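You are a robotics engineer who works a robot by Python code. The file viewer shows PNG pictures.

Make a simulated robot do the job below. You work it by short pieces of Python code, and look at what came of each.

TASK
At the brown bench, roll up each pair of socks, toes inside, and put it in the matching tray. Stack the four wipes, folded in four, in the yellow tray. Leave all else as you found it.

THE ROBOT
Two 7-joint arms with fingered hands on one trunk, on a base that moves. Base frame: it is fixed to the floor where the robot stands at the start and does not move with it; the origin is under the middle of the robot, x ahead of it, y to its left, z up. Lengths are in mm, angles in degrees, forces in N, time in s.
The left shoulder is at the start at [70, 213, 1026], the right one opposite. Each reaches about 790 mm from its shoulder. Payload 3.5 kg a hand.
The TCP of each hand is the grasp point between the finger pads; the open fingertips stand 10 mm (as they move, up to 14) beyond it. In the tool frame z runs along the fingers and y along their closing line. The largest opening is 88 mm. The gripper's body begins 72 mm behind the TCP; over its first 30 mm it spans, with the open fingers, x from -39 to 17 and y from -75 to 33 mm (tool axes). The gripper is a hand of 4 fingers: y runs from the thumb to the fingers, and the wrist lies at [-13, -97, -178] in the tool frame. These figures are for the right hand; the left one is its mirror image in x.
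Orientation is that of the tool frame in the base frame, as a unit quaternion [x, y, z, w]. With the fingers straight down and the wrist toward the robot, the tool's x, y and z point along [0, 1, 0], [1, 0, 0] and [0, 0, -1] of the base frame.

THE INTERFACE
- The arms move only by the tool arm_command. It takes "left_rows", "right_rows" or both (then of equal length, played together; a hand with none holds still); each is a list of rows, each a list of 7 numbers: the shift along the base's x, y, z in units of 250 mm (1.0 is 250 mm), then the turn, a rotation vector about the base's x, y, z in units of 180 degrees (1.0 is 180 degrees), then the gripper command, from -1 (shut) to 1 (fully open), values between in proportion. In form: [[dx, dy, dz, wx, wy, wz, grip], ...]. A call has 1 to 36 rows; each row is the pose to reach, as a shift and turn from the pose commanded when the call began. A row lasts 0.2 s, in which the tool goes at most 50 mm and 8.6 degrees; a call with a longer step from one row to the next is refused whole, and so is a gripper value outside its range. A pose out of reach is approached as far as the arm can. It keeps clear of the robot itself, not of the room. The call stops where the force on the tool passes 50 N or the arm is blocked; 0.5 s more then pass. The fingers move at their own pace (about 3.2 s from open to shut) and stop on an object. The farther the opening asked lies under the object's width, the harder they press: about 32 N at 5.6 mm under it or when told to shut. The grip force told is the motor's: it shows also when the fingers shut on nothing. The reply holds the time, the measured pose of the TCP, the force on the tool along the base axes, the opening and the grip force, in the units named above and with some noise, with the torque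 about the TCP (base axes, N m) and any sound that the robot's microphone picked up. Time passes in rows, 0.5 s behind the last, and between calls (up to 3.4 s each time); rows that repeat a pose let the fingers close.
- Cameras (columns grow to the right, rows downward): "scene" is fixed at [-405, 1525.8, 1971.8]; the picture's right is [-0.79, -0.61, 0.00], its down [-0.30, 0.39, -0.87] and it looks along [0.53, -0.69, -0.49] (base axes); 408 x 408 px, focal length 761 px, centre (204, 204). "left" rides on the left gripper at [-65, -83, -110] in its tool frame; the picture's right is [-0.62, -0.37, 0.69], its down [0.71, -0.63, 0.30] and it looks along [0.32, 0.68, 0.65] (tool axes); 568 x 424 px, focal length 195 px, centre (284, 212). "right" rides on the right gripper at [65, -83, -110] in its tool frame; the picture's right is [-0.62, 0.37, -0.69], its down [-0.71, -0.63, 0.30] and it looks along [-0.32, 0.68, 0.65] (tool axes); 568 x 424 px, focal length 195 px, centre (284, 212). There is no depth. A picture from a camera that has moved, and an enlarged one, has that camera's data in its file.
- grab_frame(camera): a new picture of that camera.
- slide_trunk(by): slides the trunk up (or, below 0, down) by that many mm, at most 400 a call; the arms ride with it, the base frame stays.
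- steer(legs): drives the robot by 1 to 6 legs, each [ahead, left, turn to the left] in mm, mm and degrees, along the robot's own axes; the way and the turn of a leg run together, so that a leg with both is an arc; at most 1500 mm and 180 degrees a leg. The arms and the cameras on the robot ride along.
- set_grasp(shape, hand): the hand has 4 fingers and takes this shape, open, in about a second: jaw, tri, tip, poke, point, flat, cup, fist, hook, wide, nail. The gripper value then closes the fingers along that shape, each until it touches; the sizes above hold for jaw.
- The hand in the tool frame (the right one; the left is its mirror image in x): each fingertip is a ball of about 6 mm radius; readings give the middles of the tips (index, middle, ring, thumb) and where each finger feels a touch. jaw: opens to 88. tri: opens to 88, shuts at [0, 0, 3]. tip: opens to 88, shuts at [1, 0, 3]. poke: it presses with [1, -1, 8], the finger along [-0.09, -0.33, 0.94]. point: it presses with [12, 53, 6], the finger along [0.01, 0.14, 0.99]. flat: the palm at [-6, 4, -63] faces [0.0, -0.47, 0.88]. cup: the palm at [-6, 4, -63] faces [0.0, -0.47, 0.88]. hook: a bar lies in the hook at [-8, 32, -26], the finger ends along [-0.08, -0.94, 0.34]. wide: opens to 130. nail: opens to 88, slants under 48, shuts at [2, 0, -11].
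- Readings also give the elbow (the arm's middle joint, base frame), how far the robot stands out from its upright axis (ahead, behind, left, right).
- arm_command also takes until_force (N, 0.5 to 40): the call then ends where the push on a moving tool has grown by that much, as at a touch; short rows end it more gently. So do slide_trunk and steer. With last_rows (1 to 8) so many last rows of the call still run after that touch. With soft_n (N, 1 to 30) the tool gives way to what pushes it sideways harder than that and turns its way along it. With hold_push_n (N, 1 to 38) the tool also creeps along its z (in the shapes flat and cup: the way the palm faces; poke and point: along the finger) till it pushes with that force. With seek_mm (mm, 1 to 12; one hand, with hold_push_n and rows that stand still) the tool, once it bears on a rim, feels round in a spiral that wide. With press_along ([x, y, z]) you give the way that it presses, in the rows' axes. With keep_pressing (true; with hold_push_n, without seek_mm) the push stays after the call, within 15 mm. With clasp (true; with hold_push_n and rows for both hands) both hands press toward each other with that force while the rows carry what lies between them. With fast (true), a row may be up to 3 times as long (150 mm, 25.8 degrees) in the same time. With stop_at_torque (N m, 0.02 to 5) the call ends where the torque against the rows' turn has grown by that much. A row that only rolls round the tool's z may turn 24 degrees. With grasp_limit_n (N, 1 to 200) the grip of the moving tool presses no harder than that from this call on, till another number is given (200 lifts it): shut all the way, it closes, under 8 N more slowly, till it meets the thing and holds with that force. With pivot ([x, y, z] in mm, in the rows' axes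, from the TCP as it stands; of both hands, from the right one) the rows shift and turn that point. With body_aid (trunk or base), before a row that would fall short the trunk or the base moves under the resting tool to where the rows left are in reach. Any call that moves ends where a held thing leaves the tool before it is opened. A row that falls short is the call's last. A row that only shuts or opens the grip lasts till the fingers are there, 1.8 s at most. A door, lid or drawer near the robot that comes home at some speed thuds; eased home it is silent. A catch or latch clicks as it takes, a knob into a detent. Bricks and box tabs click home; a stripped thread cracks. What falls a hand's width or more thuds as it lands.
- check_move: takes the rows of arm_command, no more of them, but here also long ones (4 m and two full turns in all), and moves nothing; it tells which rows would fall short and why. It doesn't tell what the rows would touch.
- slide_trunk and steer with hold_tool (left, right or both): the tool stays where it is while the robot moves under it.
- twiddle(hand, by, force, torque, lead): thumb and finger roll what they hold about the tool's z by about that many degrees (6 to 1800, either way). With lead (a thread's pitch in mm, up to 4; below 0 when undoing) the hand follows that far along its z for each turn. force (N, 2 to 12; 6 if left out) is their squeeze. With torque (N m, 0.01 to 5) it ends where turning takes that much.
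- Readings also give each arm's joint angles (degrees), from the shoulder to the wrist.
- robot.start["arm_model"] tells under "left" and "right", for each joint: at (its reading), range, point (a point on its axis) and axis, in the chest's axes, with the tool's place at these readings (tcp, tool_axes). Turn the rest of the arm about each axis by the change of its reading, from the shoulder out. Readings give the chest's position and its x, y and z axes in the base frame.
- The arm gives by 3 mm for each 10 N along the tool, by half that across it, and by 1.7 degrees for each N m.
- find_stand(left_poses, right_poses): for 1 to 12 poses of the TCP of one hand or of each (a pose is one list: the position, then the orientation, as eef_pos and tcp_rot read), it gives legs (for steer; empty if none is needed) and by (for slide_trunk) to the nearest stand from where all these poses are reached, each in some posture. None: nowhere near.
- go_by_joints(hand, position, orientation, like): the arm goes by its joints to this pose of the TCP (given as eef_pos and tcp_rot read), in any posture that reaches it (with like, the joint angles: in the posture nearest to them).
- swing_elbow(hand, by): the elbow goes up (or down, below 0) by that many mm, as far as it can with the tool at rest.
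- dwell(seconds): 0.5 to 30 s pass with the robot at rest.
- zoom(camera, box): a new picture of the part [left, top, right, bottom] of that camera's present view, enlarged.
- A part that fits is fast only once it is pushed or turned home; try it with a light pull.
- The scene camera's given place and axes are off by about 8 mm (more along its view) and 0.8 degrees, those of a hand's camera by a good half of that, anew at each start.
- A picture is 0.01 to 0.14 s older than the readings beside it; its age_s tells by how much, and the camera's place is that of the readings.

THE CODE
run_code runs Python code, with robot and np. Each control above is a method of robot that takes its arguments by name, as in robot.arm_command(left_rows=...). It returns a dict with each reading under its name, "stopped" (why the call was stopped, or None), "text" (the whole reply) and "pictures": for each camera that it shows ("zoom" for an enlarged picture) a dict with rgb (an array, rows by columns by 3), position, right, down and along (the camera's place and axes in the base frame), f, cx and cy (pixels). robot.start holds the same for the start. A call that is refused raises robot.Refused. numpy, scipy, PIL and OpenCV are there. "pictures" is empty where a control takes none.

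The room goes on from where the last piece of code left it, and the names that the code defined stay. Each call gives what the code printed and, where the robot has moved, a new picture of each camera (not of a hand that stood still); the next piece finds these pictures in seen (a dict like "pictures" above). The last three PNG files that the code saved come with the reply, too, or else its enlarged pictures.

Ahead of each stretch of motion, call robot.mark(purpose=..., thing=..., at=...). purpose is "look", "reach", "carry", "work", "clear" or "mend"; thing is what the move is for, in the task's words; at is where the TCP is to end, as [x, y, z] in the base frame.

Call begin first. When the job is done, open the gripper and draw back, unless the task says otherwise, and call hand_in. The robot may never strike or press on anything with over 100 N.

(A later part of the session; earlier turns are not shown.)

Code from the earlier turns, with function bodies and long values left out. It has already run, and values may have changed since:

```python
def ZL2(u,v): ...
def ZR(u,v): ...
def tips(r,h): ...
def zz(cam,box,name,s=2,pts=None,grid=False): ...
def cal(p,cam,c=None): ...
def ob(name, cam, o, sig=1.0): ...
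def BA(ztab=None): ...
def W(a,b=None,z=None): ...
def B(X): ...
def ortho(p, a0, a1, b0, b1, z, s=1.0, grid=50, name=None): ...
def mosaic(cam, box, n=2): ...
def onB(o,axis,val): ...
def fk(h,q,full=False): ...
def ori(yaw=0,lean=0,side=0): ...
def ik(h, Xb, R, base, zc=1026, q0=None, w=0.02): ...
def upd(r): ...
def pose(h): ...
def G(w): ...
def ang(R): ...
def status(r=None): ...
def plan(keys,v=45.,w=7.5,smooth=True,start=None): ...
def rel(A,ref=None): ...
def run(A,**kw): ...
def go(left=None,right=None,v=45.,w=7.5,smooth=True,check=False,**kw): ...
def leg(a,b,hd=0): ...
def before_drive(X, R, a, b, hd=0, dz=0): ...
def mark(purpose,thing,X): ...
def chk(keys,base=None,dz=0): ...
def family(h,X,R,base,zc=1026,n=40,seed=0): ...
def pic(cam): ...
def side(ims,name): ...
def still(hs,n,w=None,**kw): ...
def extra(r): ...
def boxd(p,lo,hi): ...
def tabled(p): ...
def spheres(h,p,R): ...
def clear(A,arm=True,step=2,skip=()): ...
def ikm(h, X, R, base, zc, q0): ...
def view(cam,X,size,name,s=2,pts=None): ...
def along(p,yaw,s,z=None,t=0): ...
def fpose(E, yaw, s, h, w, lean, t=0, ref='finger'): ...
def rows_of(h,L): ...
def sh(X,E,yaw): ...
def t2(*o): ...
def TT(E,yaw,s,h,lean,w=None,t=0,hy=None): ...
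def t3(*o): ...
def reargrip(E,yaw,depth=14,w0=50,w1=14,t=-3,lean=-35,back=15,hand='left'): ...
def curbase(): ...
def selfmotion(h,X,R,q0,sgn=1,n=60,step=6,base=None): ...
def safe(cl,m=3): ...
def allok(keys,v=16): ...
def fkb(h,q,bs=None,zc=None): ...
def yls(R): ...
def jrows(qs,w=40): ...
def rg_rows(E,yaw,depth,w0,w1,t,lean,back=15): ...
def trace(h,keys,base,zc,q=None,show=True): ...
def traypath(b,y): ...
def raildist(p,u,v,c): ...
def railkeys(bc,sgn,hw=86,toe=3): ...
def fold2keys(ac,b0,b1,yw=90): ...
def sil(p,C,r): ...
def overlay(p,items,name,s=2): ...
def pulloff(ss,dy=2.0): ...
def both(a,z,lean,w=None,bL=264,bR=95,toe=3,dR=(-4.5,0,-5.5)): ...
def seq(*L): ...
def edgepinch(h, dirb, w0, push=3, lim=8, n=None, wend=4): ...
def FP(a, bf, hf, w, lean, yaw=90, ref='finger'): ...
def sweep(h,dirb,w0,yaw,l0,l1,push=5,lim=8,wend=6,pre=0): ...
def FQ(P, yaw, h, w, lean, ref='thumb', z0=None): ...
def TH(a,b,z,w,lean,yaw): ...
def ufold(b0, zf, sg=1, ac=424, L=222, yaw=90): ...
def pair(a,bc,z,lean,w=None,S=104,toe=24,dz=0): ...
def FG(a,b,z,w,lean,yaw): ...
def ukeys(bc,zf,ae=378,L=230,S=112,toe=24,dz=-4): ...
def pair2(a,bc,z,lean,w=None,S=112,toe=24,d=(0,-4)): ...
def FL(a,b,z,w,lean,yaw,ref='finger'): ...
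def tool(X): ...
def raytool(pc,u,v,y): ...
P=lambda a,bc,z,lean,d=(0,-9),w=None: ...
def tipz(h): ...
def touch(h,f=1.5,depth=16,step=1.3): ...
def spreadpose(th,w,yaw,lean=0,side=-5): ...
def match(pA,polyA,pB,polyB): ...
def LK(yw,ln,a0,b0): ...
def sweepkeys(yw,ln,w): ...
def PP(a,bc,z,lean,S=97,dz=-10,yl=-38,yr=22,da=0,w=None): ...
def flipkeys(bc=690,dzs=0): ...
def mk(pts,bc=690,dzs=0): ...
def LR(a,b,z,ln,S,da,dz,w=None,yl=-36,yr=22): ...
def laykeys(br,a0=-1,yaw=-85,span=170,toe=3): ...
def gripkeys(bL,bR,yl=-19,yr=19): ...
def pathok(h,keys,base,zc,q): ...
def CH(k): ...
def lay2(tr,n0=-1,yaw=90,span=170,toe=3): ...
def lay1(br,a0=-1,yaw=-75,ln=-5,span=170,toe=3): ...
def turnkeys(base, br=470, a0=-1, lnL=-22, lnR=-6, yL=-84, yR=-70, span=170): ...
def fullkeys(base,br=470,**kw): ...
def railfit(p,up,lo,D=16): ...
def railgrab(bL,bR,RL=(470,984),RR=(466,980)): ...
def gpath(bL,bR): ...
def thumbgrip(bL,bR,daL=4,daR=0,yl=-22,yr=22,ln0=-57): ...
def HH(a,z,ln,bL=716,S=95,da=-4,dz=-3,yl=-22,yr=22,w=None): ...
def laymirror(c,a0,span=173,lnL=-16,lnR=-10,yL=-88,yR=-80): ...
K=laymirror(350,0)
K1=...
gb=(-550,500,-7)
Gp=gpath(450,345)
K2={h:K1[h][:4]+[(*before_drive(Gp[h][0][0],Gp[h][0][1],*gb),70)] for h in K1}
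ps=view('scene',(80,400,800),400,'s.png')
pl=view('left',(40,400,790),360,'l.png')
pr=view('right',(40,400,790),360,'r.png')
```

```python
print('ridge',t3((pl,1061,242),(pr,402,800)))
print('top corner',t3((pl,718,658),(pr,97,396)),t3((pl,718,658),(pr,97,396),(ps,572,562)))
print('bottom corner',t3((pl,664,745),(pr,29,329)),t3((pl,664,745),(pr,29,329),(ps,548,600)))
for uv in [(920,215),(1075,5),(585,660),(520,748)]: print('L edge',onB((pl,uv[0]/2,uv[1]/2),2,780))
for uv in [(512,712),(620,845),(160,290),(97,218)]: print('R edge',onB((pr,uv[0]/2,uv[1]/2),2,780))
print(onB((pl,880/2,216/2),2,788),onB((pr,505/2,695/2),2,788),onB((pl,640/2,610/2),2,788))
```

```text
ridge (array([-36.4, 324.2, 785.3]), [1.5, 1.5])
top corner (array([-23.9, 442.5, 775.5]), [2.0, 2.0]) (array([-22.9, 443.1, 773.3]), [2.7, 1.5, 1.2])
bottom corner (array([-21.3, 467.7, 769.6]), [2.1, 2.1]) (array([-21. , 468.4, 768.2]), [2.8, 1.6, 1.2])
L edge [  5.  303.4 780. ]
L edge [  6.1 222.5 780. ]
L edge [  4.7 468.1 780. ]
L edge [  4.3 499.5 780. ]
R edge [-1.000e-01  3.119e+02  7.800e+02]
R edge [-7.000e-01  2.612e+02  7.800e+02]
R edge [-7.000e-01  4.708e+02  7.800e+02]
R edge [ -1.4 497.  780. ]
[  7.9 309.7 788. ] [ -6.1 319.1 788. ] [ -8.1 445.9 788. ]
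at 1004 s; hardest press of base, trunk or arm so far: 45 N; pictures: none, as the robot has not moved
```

```python
def thumbgrip2(bL,bR,daL=4,daR=1,yl=-23,yr=23):
    S=[(-58,815,68,-40),(-66,775,70,-48),(-45,752,70,-52),(-10,754,66,-53),(-10,766,50,-52),(-11,778,37,-49),(-11,788,26,-44),(-9,790,16,-38),(-7,792,2,-30)]
    return {'left':[TH(a+daL,bL,z+2,w,ln,yl) for a,z,w,ln in S],'right':[TH(a+daR,bR,z-1,w,ln,yr) for a,z,w,ln in S]}
Kg=thumbgrip2(423,333)
vv=[22,16,12,9,4.5,4.5,4.5,4.5,4.5]
mark('reach','green wipe',Kg['left'][-1][0])
if allok(Kg,v=vv):
    go(**{h:Kg[h][:6] for h in Kg},v=vv[:6])
status();print(tipz('left').round(0),tipz('right').round(0))
ps=view('scene',(0,400,780),240,'s.png')
pl=view('left',(-15,385,780),200,'l.png');pr=view('right',(-15,385,780),200,'r.png')
```

```text
left [  5.4 416.  801.5] yaw/lean/side [-22.9 -49.   -0.1] w 38.2 gf 0.0 F [-0.5, -0.4, -0.9] q [109, -11, 35, 106, 61, 81, 31] elbow [-181.9  593.8 1097. ]
right [  1.8 337.3 799. ] yaw/lean/side [ 22.8 -49.3   0.3] w 35.6 gf 0.1 F [0.4, 2.7, 1.0] q [97, 34, 26, 108, -62, 34, -99] elbow [-276.1   94.2 1035.2]
t 1008.3 base [-550.6  501.6] -7.6 chest z 1027.9 stopped None
[[ 20. 404. 816.]
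 [ 25. 418. 818.]
 [ 29. 431. 820.]
 [-10. 421. 780.]] [[ 17. 349. 816.]
 [ 23. 336. 816.]
 [ 26. 323. 817.]
 [-12. 332. 778.]]
at 1008 s; hardest press of base, trunk or arm so far: 45 N; pictures: scene, right, left, s.png, l.png, r.png
```

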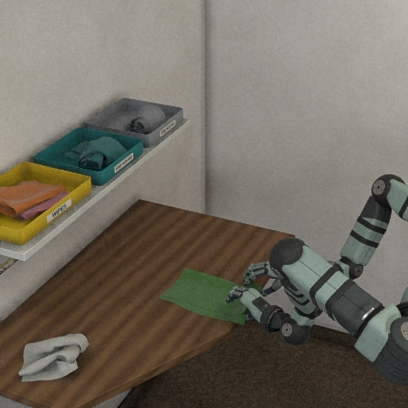

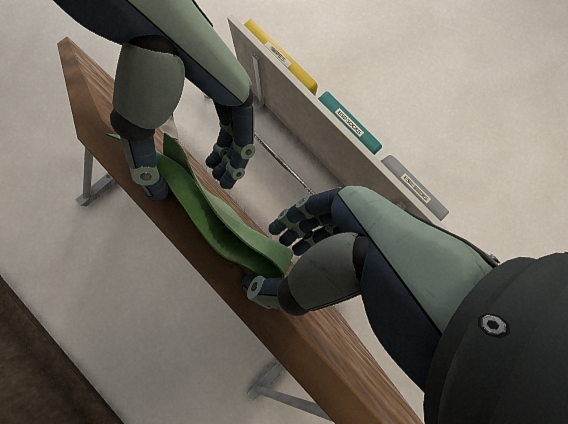

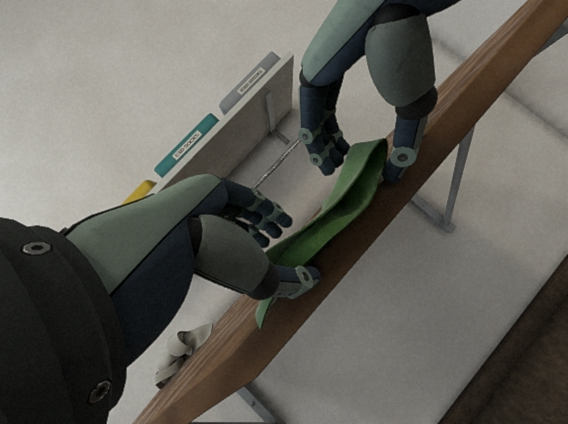

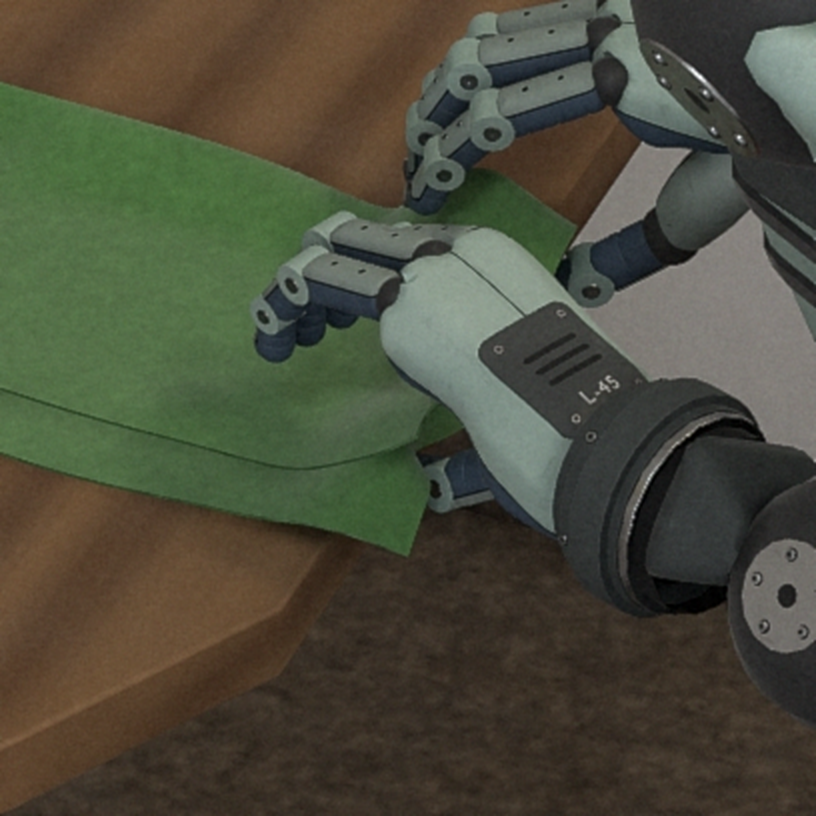

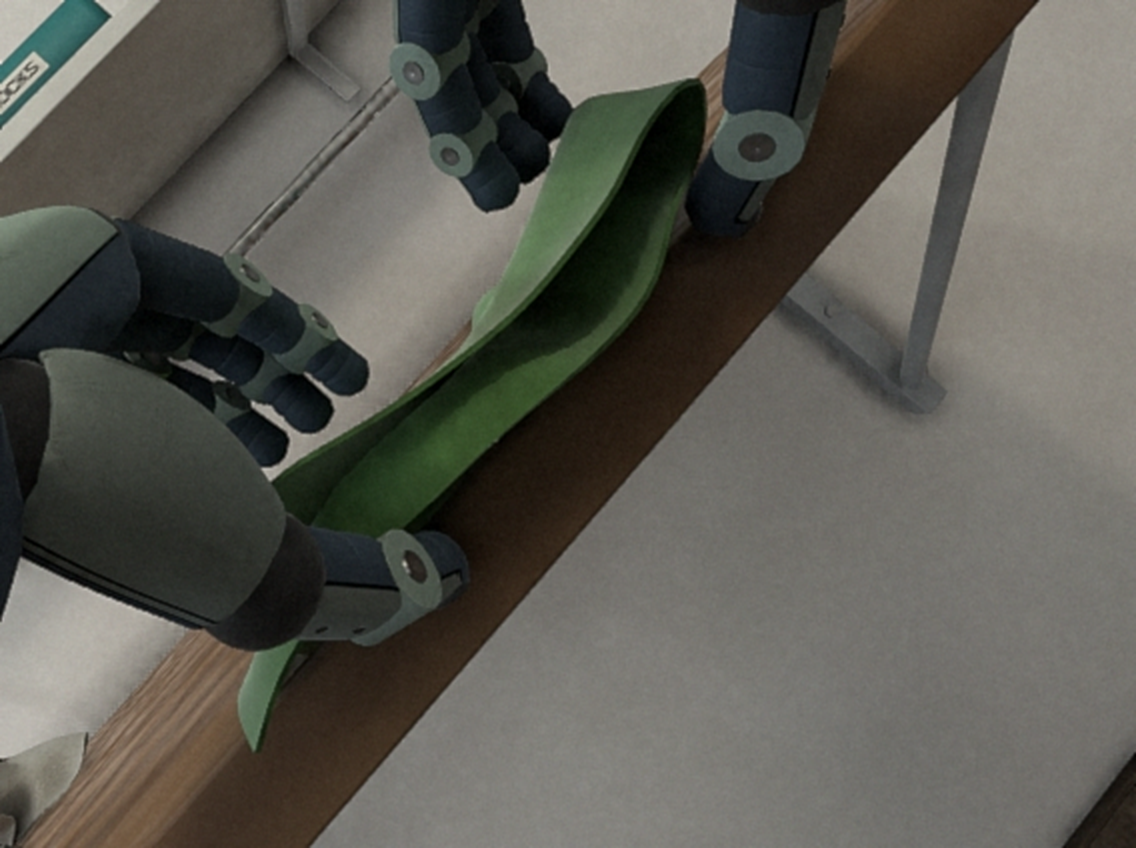

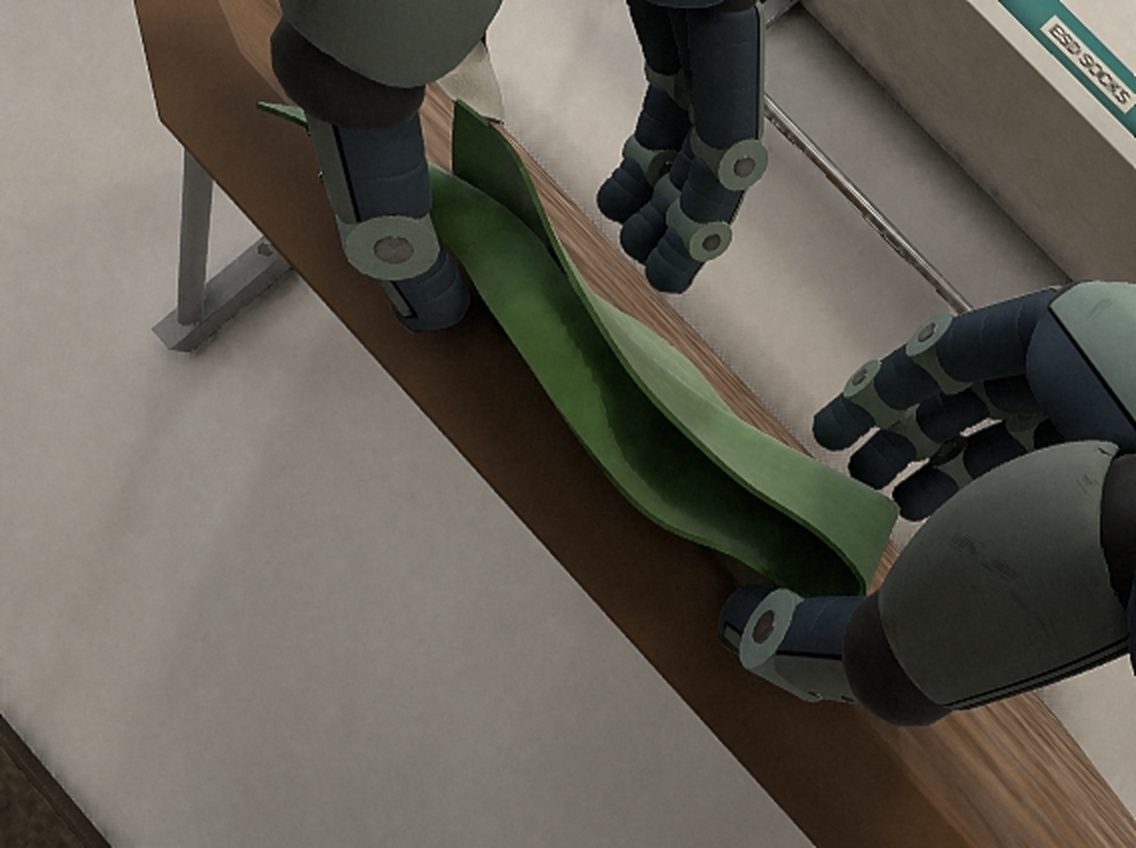

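```python
go(**{h:Kg[h][6:] for h in Kg},v=4.5,w=4,grasp_limit_n=8)
still(['left','right'],2,0)
status();print(tipz('left').round(0),tipz('right').round(0))
ps=view('scene',(0,400,780),200,'s.png')
pl=view('left',(-5,385,795),180,'l.png');pr=view('right',(-5,385,795),180,'r.png')
```

```text
left [3.000e-01 4.204e+02 8.000e+02] yaw/lean/side [-23.2 -30.2   0.1] w 2.7 gf 8.3 F [-0.3, -0.5, -0.5] q [128, -17, 25, 112, 27, 52, 17] elbow [-227.6  573.8 1177.9]
right [ -1.5 334.9 796.8] yaw/lean/side [ 23.1 -30.1  -0.1] w 1.1 gf 8.3 F [0.2, 1.9, 0.9] q [116, 31, 25, 113, -23, 34, -69] elbow [-284.8  105.7 1118.2]
t 1011.1 base [-550.6  501.6] -7.6 chest z 1028.8 stopped None
[[  4. 413. 800.]
 [ 10. 427. 800.]
 [ 10. 442. 800.]
 [ -5. 423. 794.]] [[  2. 341. 796.]
 [  8. 329. 797.]
 [  8. 313. 796.]
 [ -7. 333. 791.]]
at 1011 s; hardest press of base, trunk or arm so far: 45 N; pictures: scene, right, left, s.png, l.png, r.png
```

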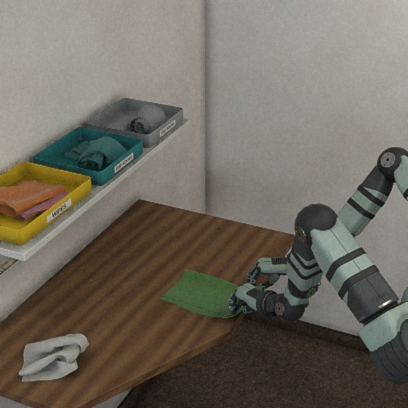

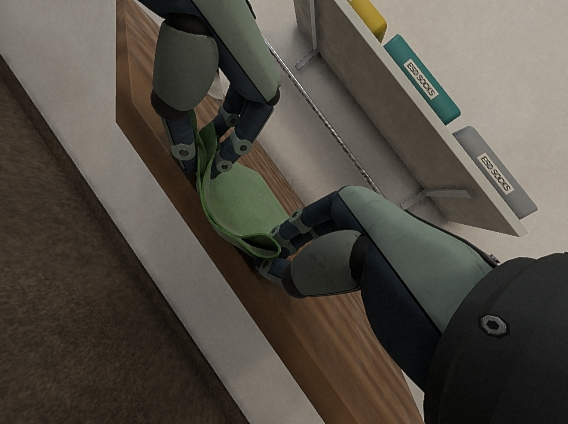

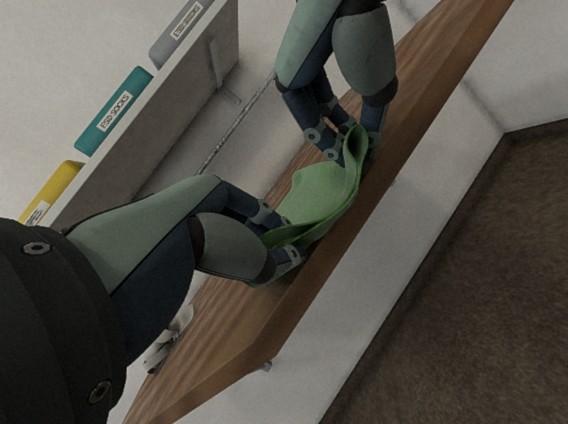

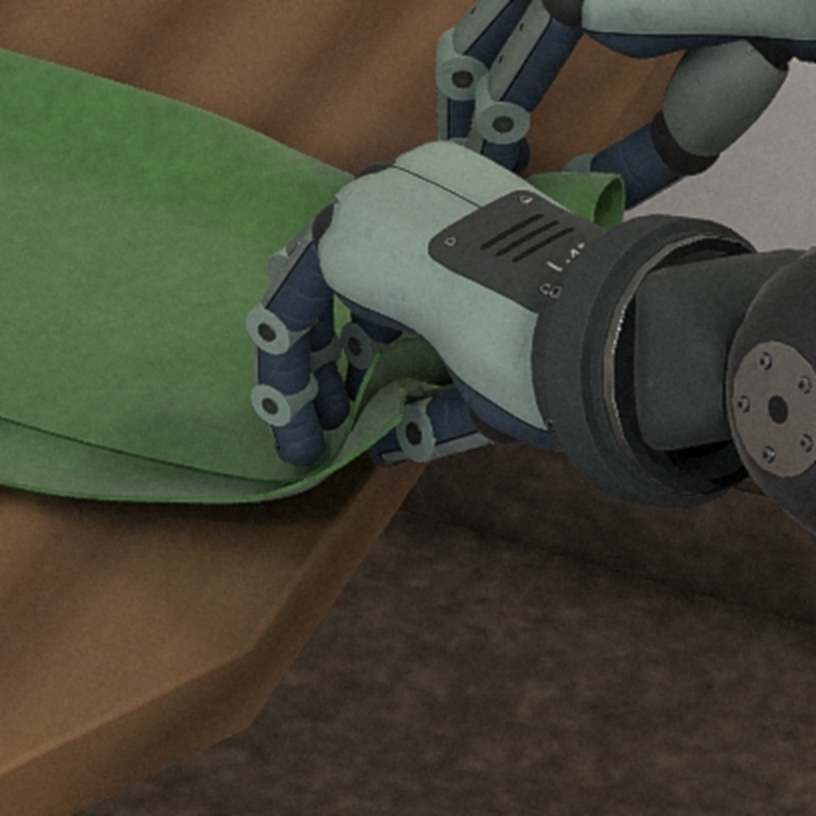

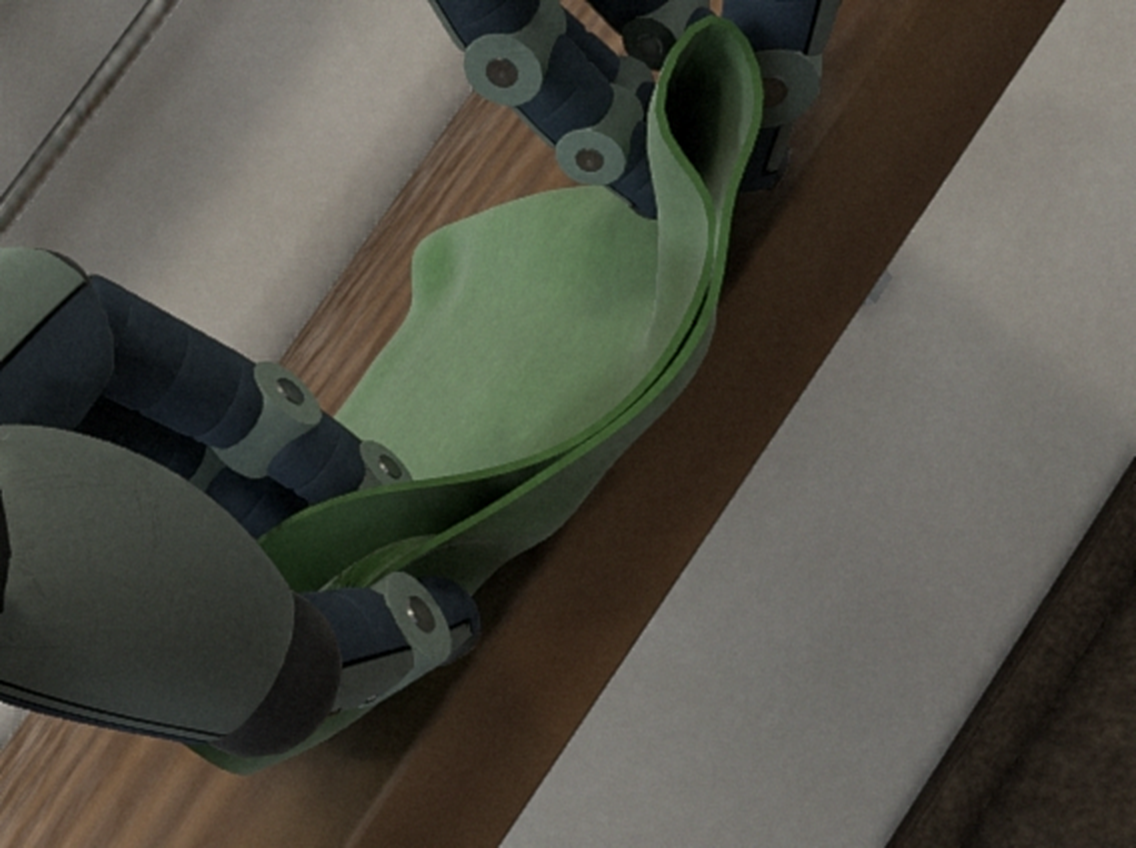

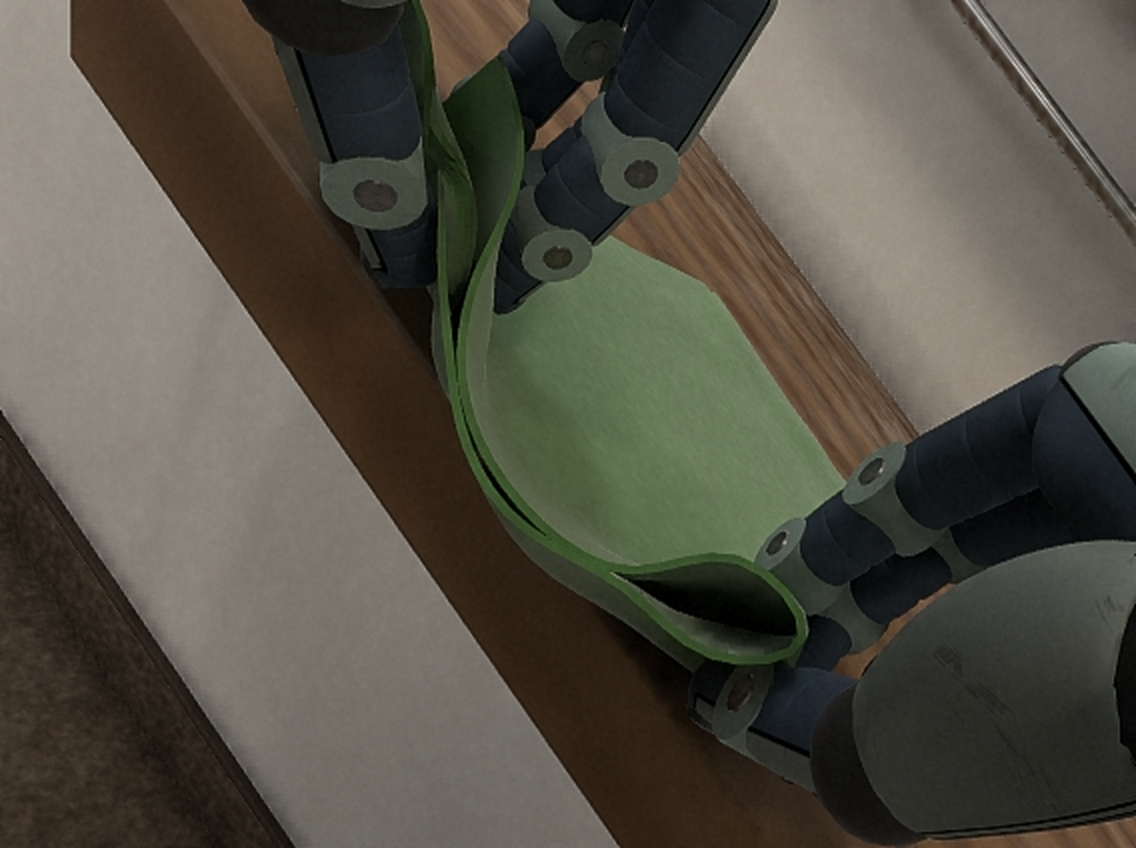

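```python
tb=(-240,655,0)
e=HH(288,1402,-30,bL=694,S=90,da=-4,dz=-5,yl=-22,yr=22)
E={h:(*before_drive(e[h][0],e[h][1],*tb,dz=150),None) for h in e}
print({h:E[h][0].round(0) for h in E})
K1={'left':[((11,421,850),ori(-23,-30),None),((33,424,940),ori(-24,-30),None),((22,440,1060),ori(-27,-30),None),E['left']],
    'right':[((8,335,847),ori(23,-30),None),((27,337,936),ori(21,-30),None),((11,352,1055),ori(18,-30),None),E['right']]}
mark('carry','green wipe',E['left'][0])
if allok(K1,v=[14,20,26,34]):
    go(**K1,v=[14,20,26,34])
status()
ps=view('scene',(-20,420,1140),420,'s.png')
pl=view('left',(-25,420,1140),380,'l.png');pr=view('right',(-25,420,1140),380,'r.png')
```

```text
{'left': array([ -22.,  470., 1252.]), 'right': array([ -38.,  382., 1247.])}
left [ -21.5  471.  1252.3] yaw/lean/side [-29.5 -29.6   0.1] w 0.5 gf 8.0 F [-0.5, -0.4, -0.7] q [163, 22, 63, 87, 47, -16, -30] elbow [-340.4  775.2 1296.1]
right [ -38.7  381.9 1246.3] yaw/lean/side [ 14.4 -29.8   0.1] w 0.4 gf 8.1 F [0.6, 2.0, 0.9] q [161, 25, 67, 89, 50, -14, -32] elbow [-418.6  166.  1287.9]
t 1016.0 base [-550.6  501.6] -7.6 chest z 1029.2 stopped None
at 1016 s; hardest press of base, trunk or arm so far: 45 N; pictures: scene, right, left, s.png, l.png, r.png
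```

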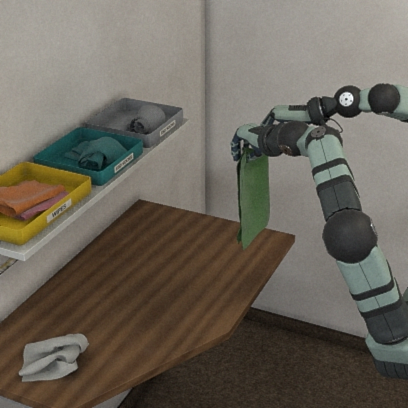

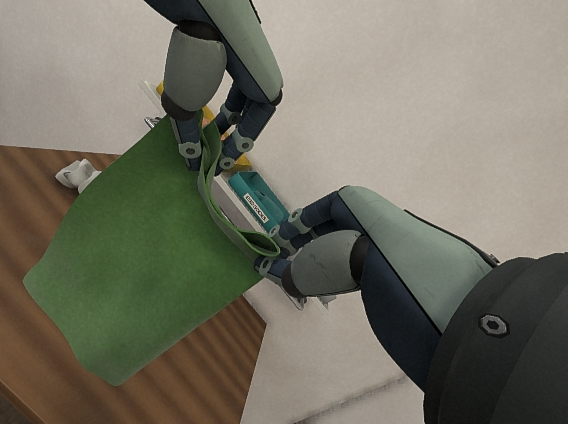

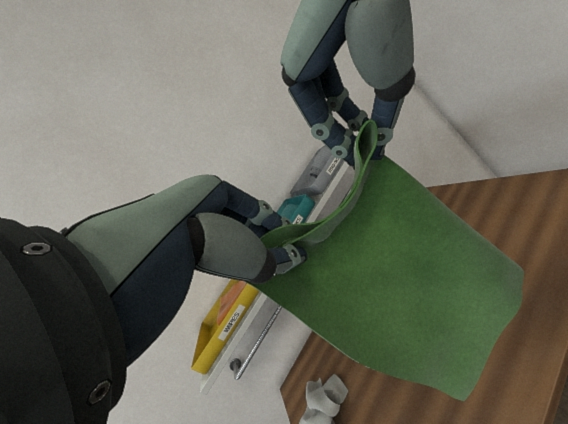

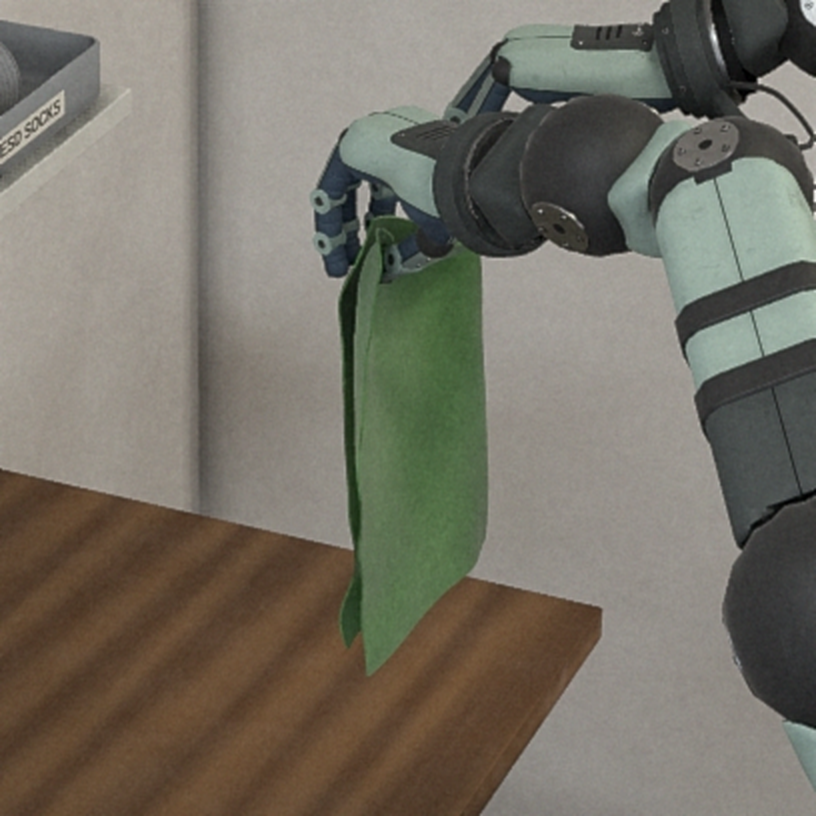

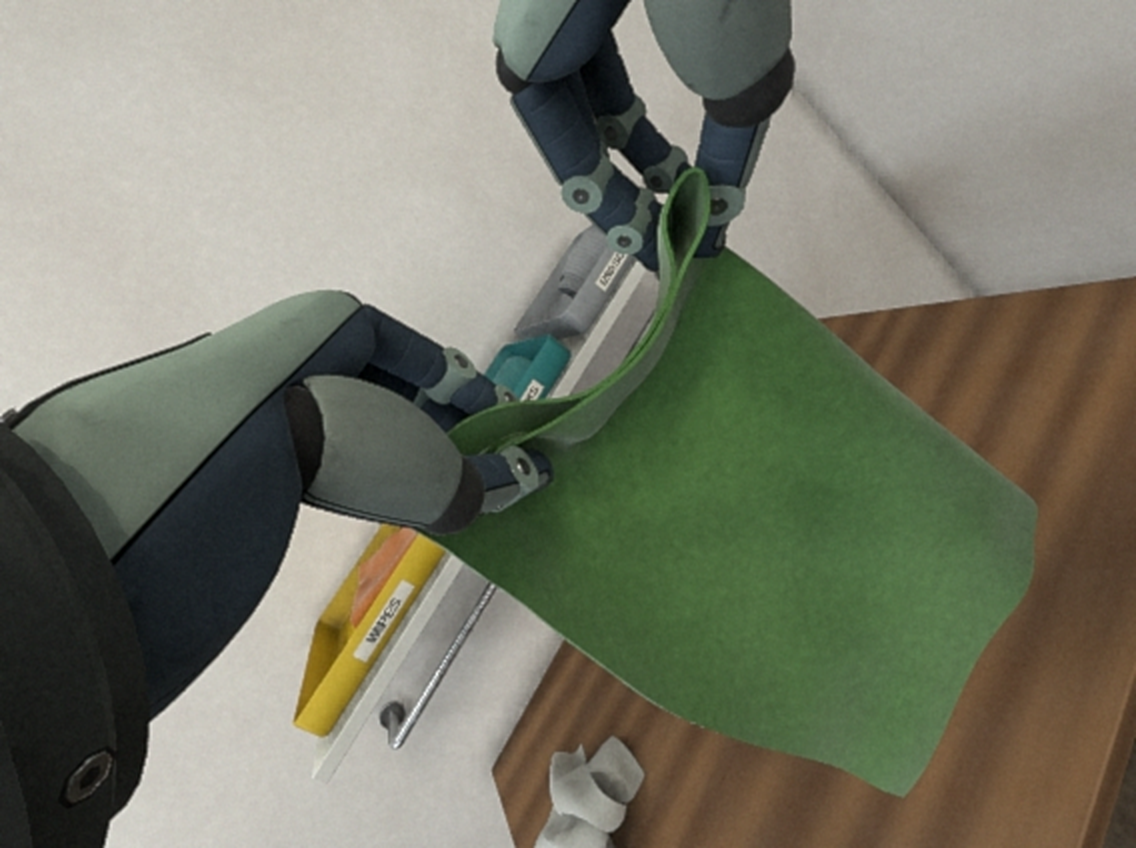

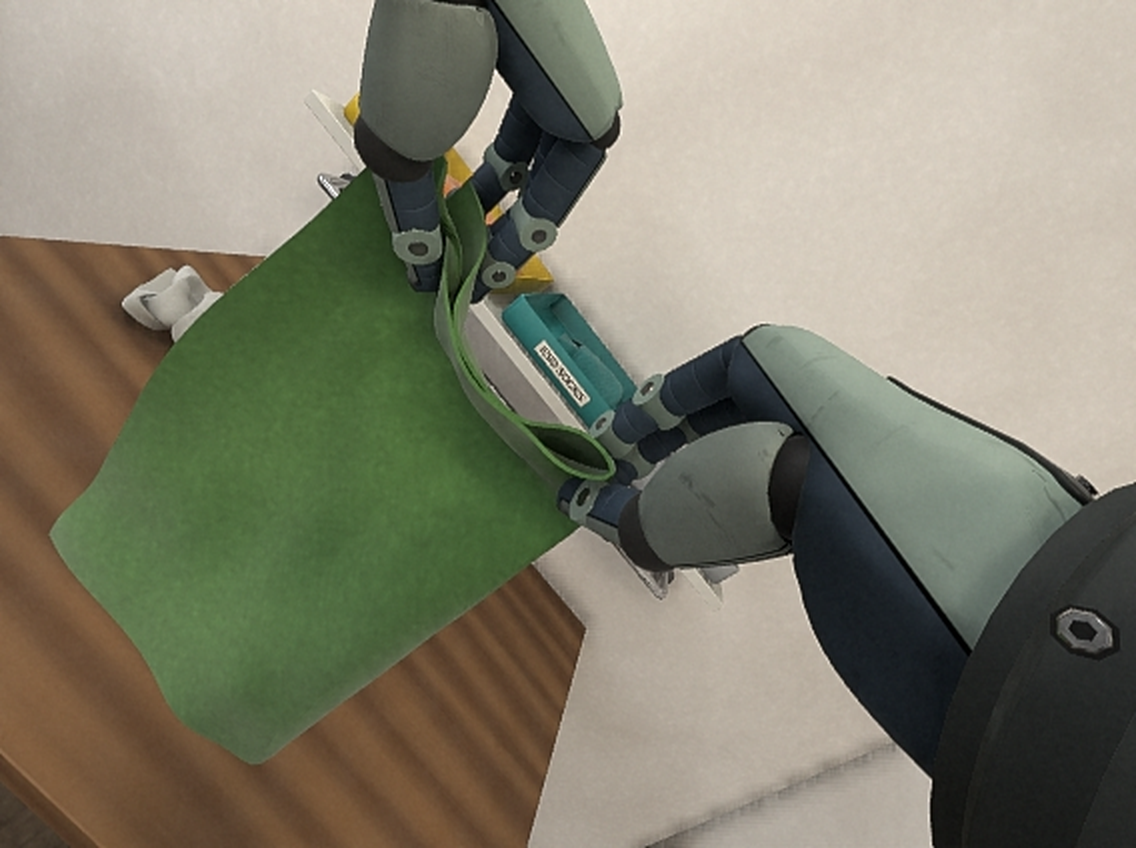

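```python
print(t3((pl,905,795),(pr,50,537)),t3((pl,1035,520),(pr,255,763)))
mark('carry','green wipe',(288,694,1412))
upd(robot.slide_trunk(by=162))
upd(robot.steer(legs=[leg(*tb)]))
status()
kw2=dict(bL=695,S=91,yl=-21,yr=21,dz=-5)
K1=seq(HH(380,1412,-32,**kw2),HH(445,1404,-34,**kw2),HH(466,1394,-35,**kw2))
mark('carry','green wipe',(466,695,1394))
if allok(K1,v=[26,22,12]):
    go(**K1,v=[26,22,12])
status()
ps=view('scene',(430,690,1200),340,'s.png')
pl=view('left',(460,660,1180),330,'l.png');pr=view('right',(460,660,1180),330,'r.png')
```

```text
(array([ -35. ,  498.2, 1027.8]), [0.7, 0.7]) (array([ -41.5,  364. , 1031.4]), [2.3, 2.3])
left [ 290.2  698.3 1413.9] yaw/lean/side [-21.4 -29.6   0. ] w 0.5 gf 8.0 F [-0.3, -0.5, -0.9] q [163, 22, 63, 87, 47, -16, -30] elbow [ -70.1  953.8 1458. ]
right [ 285.8  607.2 1408.7] yaw/lean/side [ 22.5 -29.9   0.2] w 0.4 gf 7.6 F [0.8, 2.2, 0.5] q [161, 25, 67, 89, 50, -14, -32] elbow [ -62.   339.6 1450.1]
t 1021.8 base [-236.5  657.9] 0.2 chest z 1190.8 stopped None
left [ 466.2  693.6 1393.8] yaw/lean/side [-20.7 -34.9  -0.1] w 0.5 gf 7.8 F [-0.4, -0.3, -0.8] q [140, 5, 52, 46, 30, -20, -41] elbow [  39.2  872.5 1405.1]
right [ 461.4  604.  1388.6] yaw/lean/side [ 20.9 -35.    0.3] w 0.4 gf 8.5 F [0.4, 2.2, 0.7] q [140, 10, 56, 52, 32, -17, -44] elbow [  37.7  414.5 1405.9]
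t 1025.5 base [-236.5  658. ] 0.2 chest z 1191.0 stopped None
at 1026 s; hardest press of base, trunk or arm so far: 45 N; pictures: scene, right, left, s.png, l.png, r.png
```

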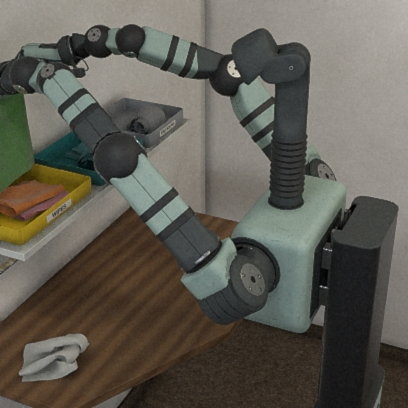

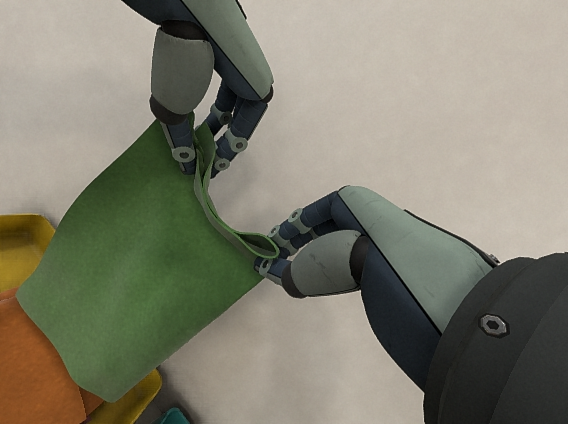

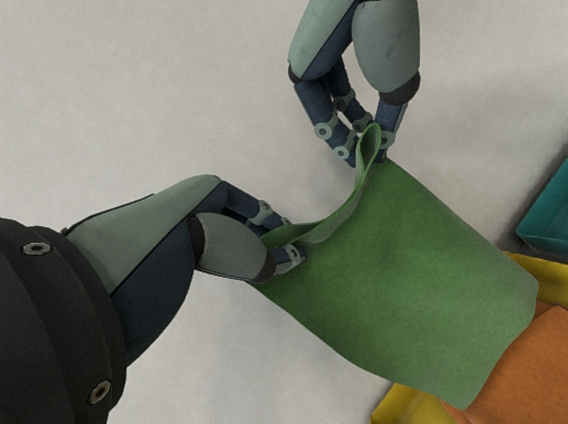

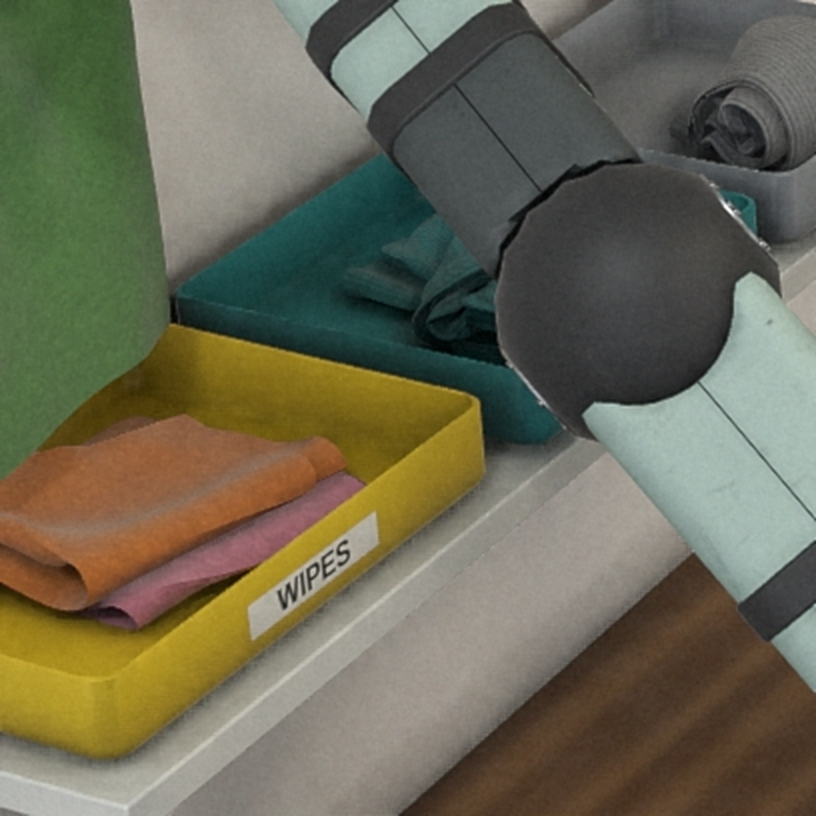

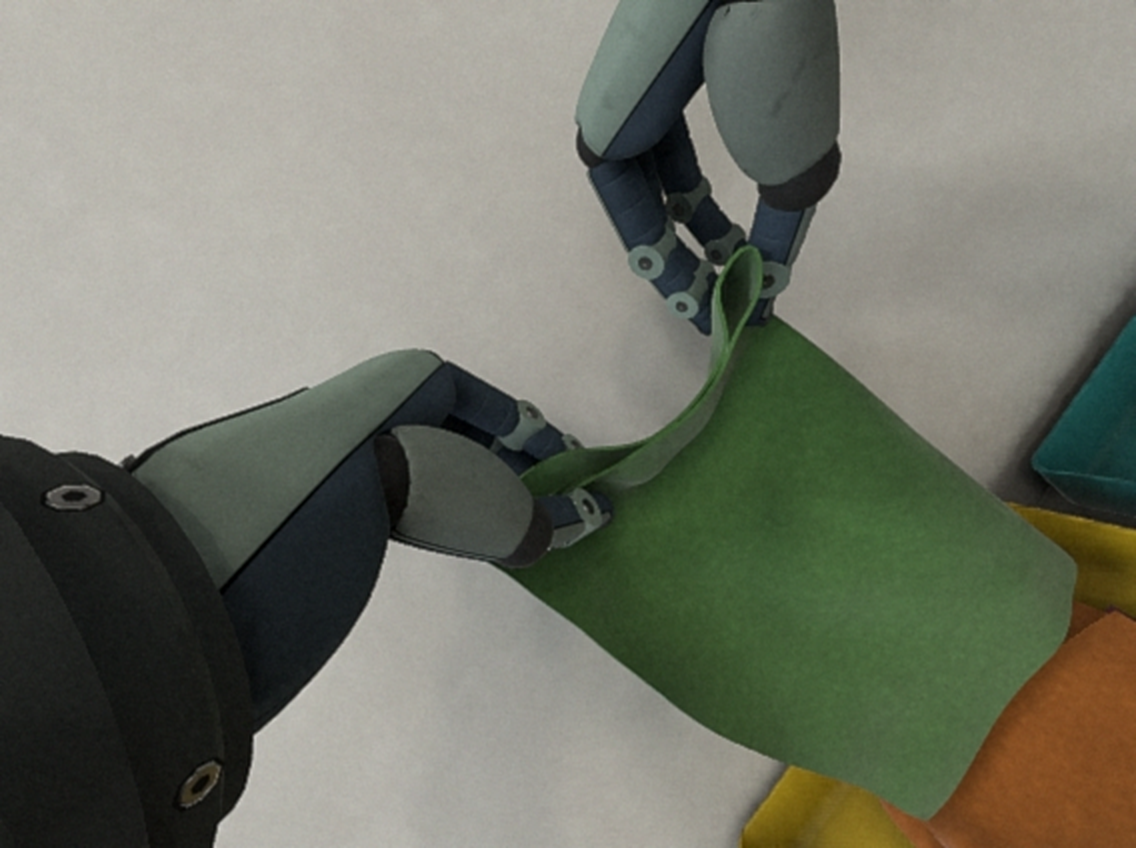

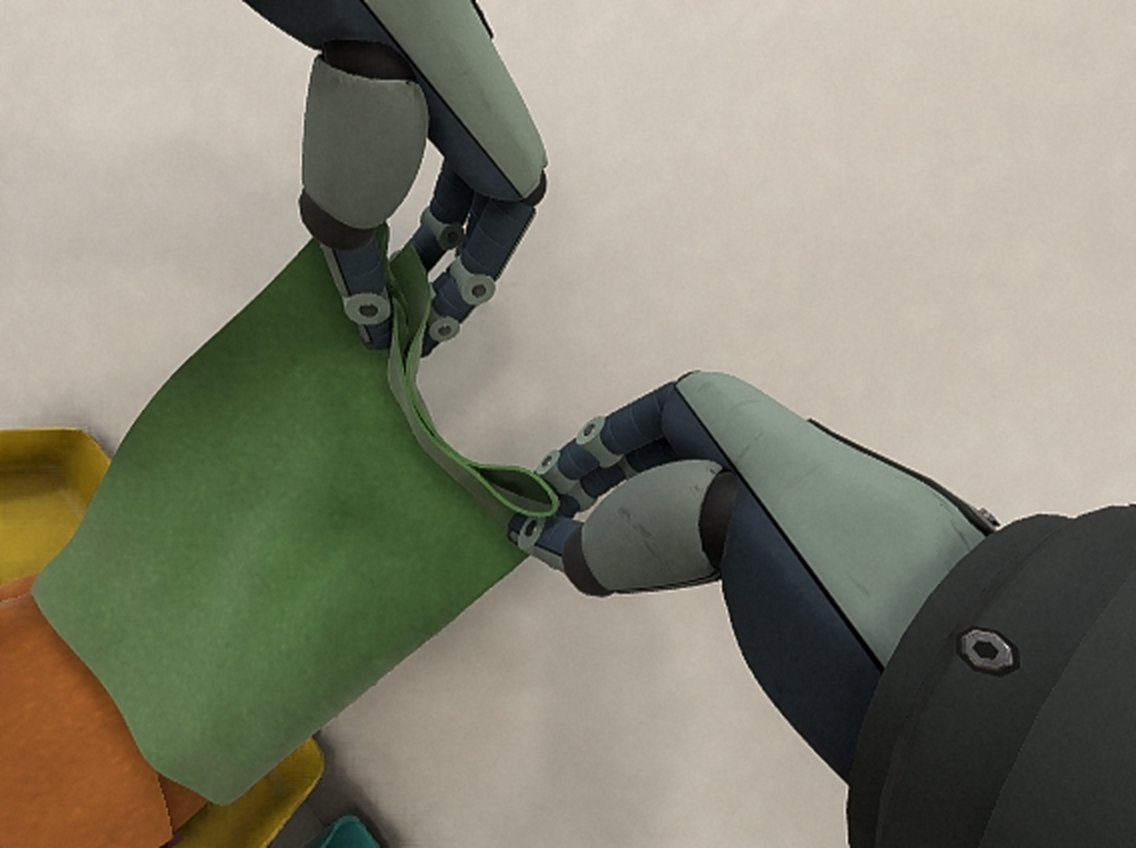

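```python
print(t3((pl,928,820),(pr,33,590)),t3((pl,1076,570),(pr,224,805)))
kw2=dict(bL=699,S=91,yl=-21,yr=21,dz=-5)
K1=seq(HH(487,1388,-37,**kw2),HH(480,1372,-36,**kw2),HH(453,1346,-33,**kw2),HH(411,1310,-31,**kw2),HH(372,1280,-29,**kw2),HH(345,1258,-27,**kw2))
mark('work','green wipe',(345,699,1258))
if allok(K1,v=12):
    go(**K1,v=[10,9,12,15,15,12])
status()
ps=view('scene',(430,690,1180),280,'s.png')
pl=view('left',(410,660,1175),300,'l.png');pr=view('right',(410,660,1175),300,'r.png')
```

```text
(array([ 461.4,  716.9, 1174.6]), [1.0, 1.0]) (array([ 460.1,  586.2, 1191.9]), [1.6, 1.6])
left [ 343.6  699.  1258.1] yaw/lean/side [-21.  -27.    0.1] w 0.5 gf 7.8 F [-0.7, -0.7, -0.6] q [148, 25, 57, 102, 38, 5, -28] elbow [  -7.1  972.  1417.9]
right [ 341.3  607.4 1253.4] yaw/lean/side [ 21.4 -27.   -0.2] w 0.4 gf 8.0 F [0.2, 2.2, 1.1] q [146, 28, 61, 103, 42, 7, -29] elbow [7.000e-01 3.276e+02 1.409e+03]
t 1030.4 base [-236.5  658. ] 0.2 chest z 1190.8 stopped None
at 1030 s; hardest press of base, trunk or arm so far: 45 N; pictures: scene, right, left, s.png, l.png, r.png
```

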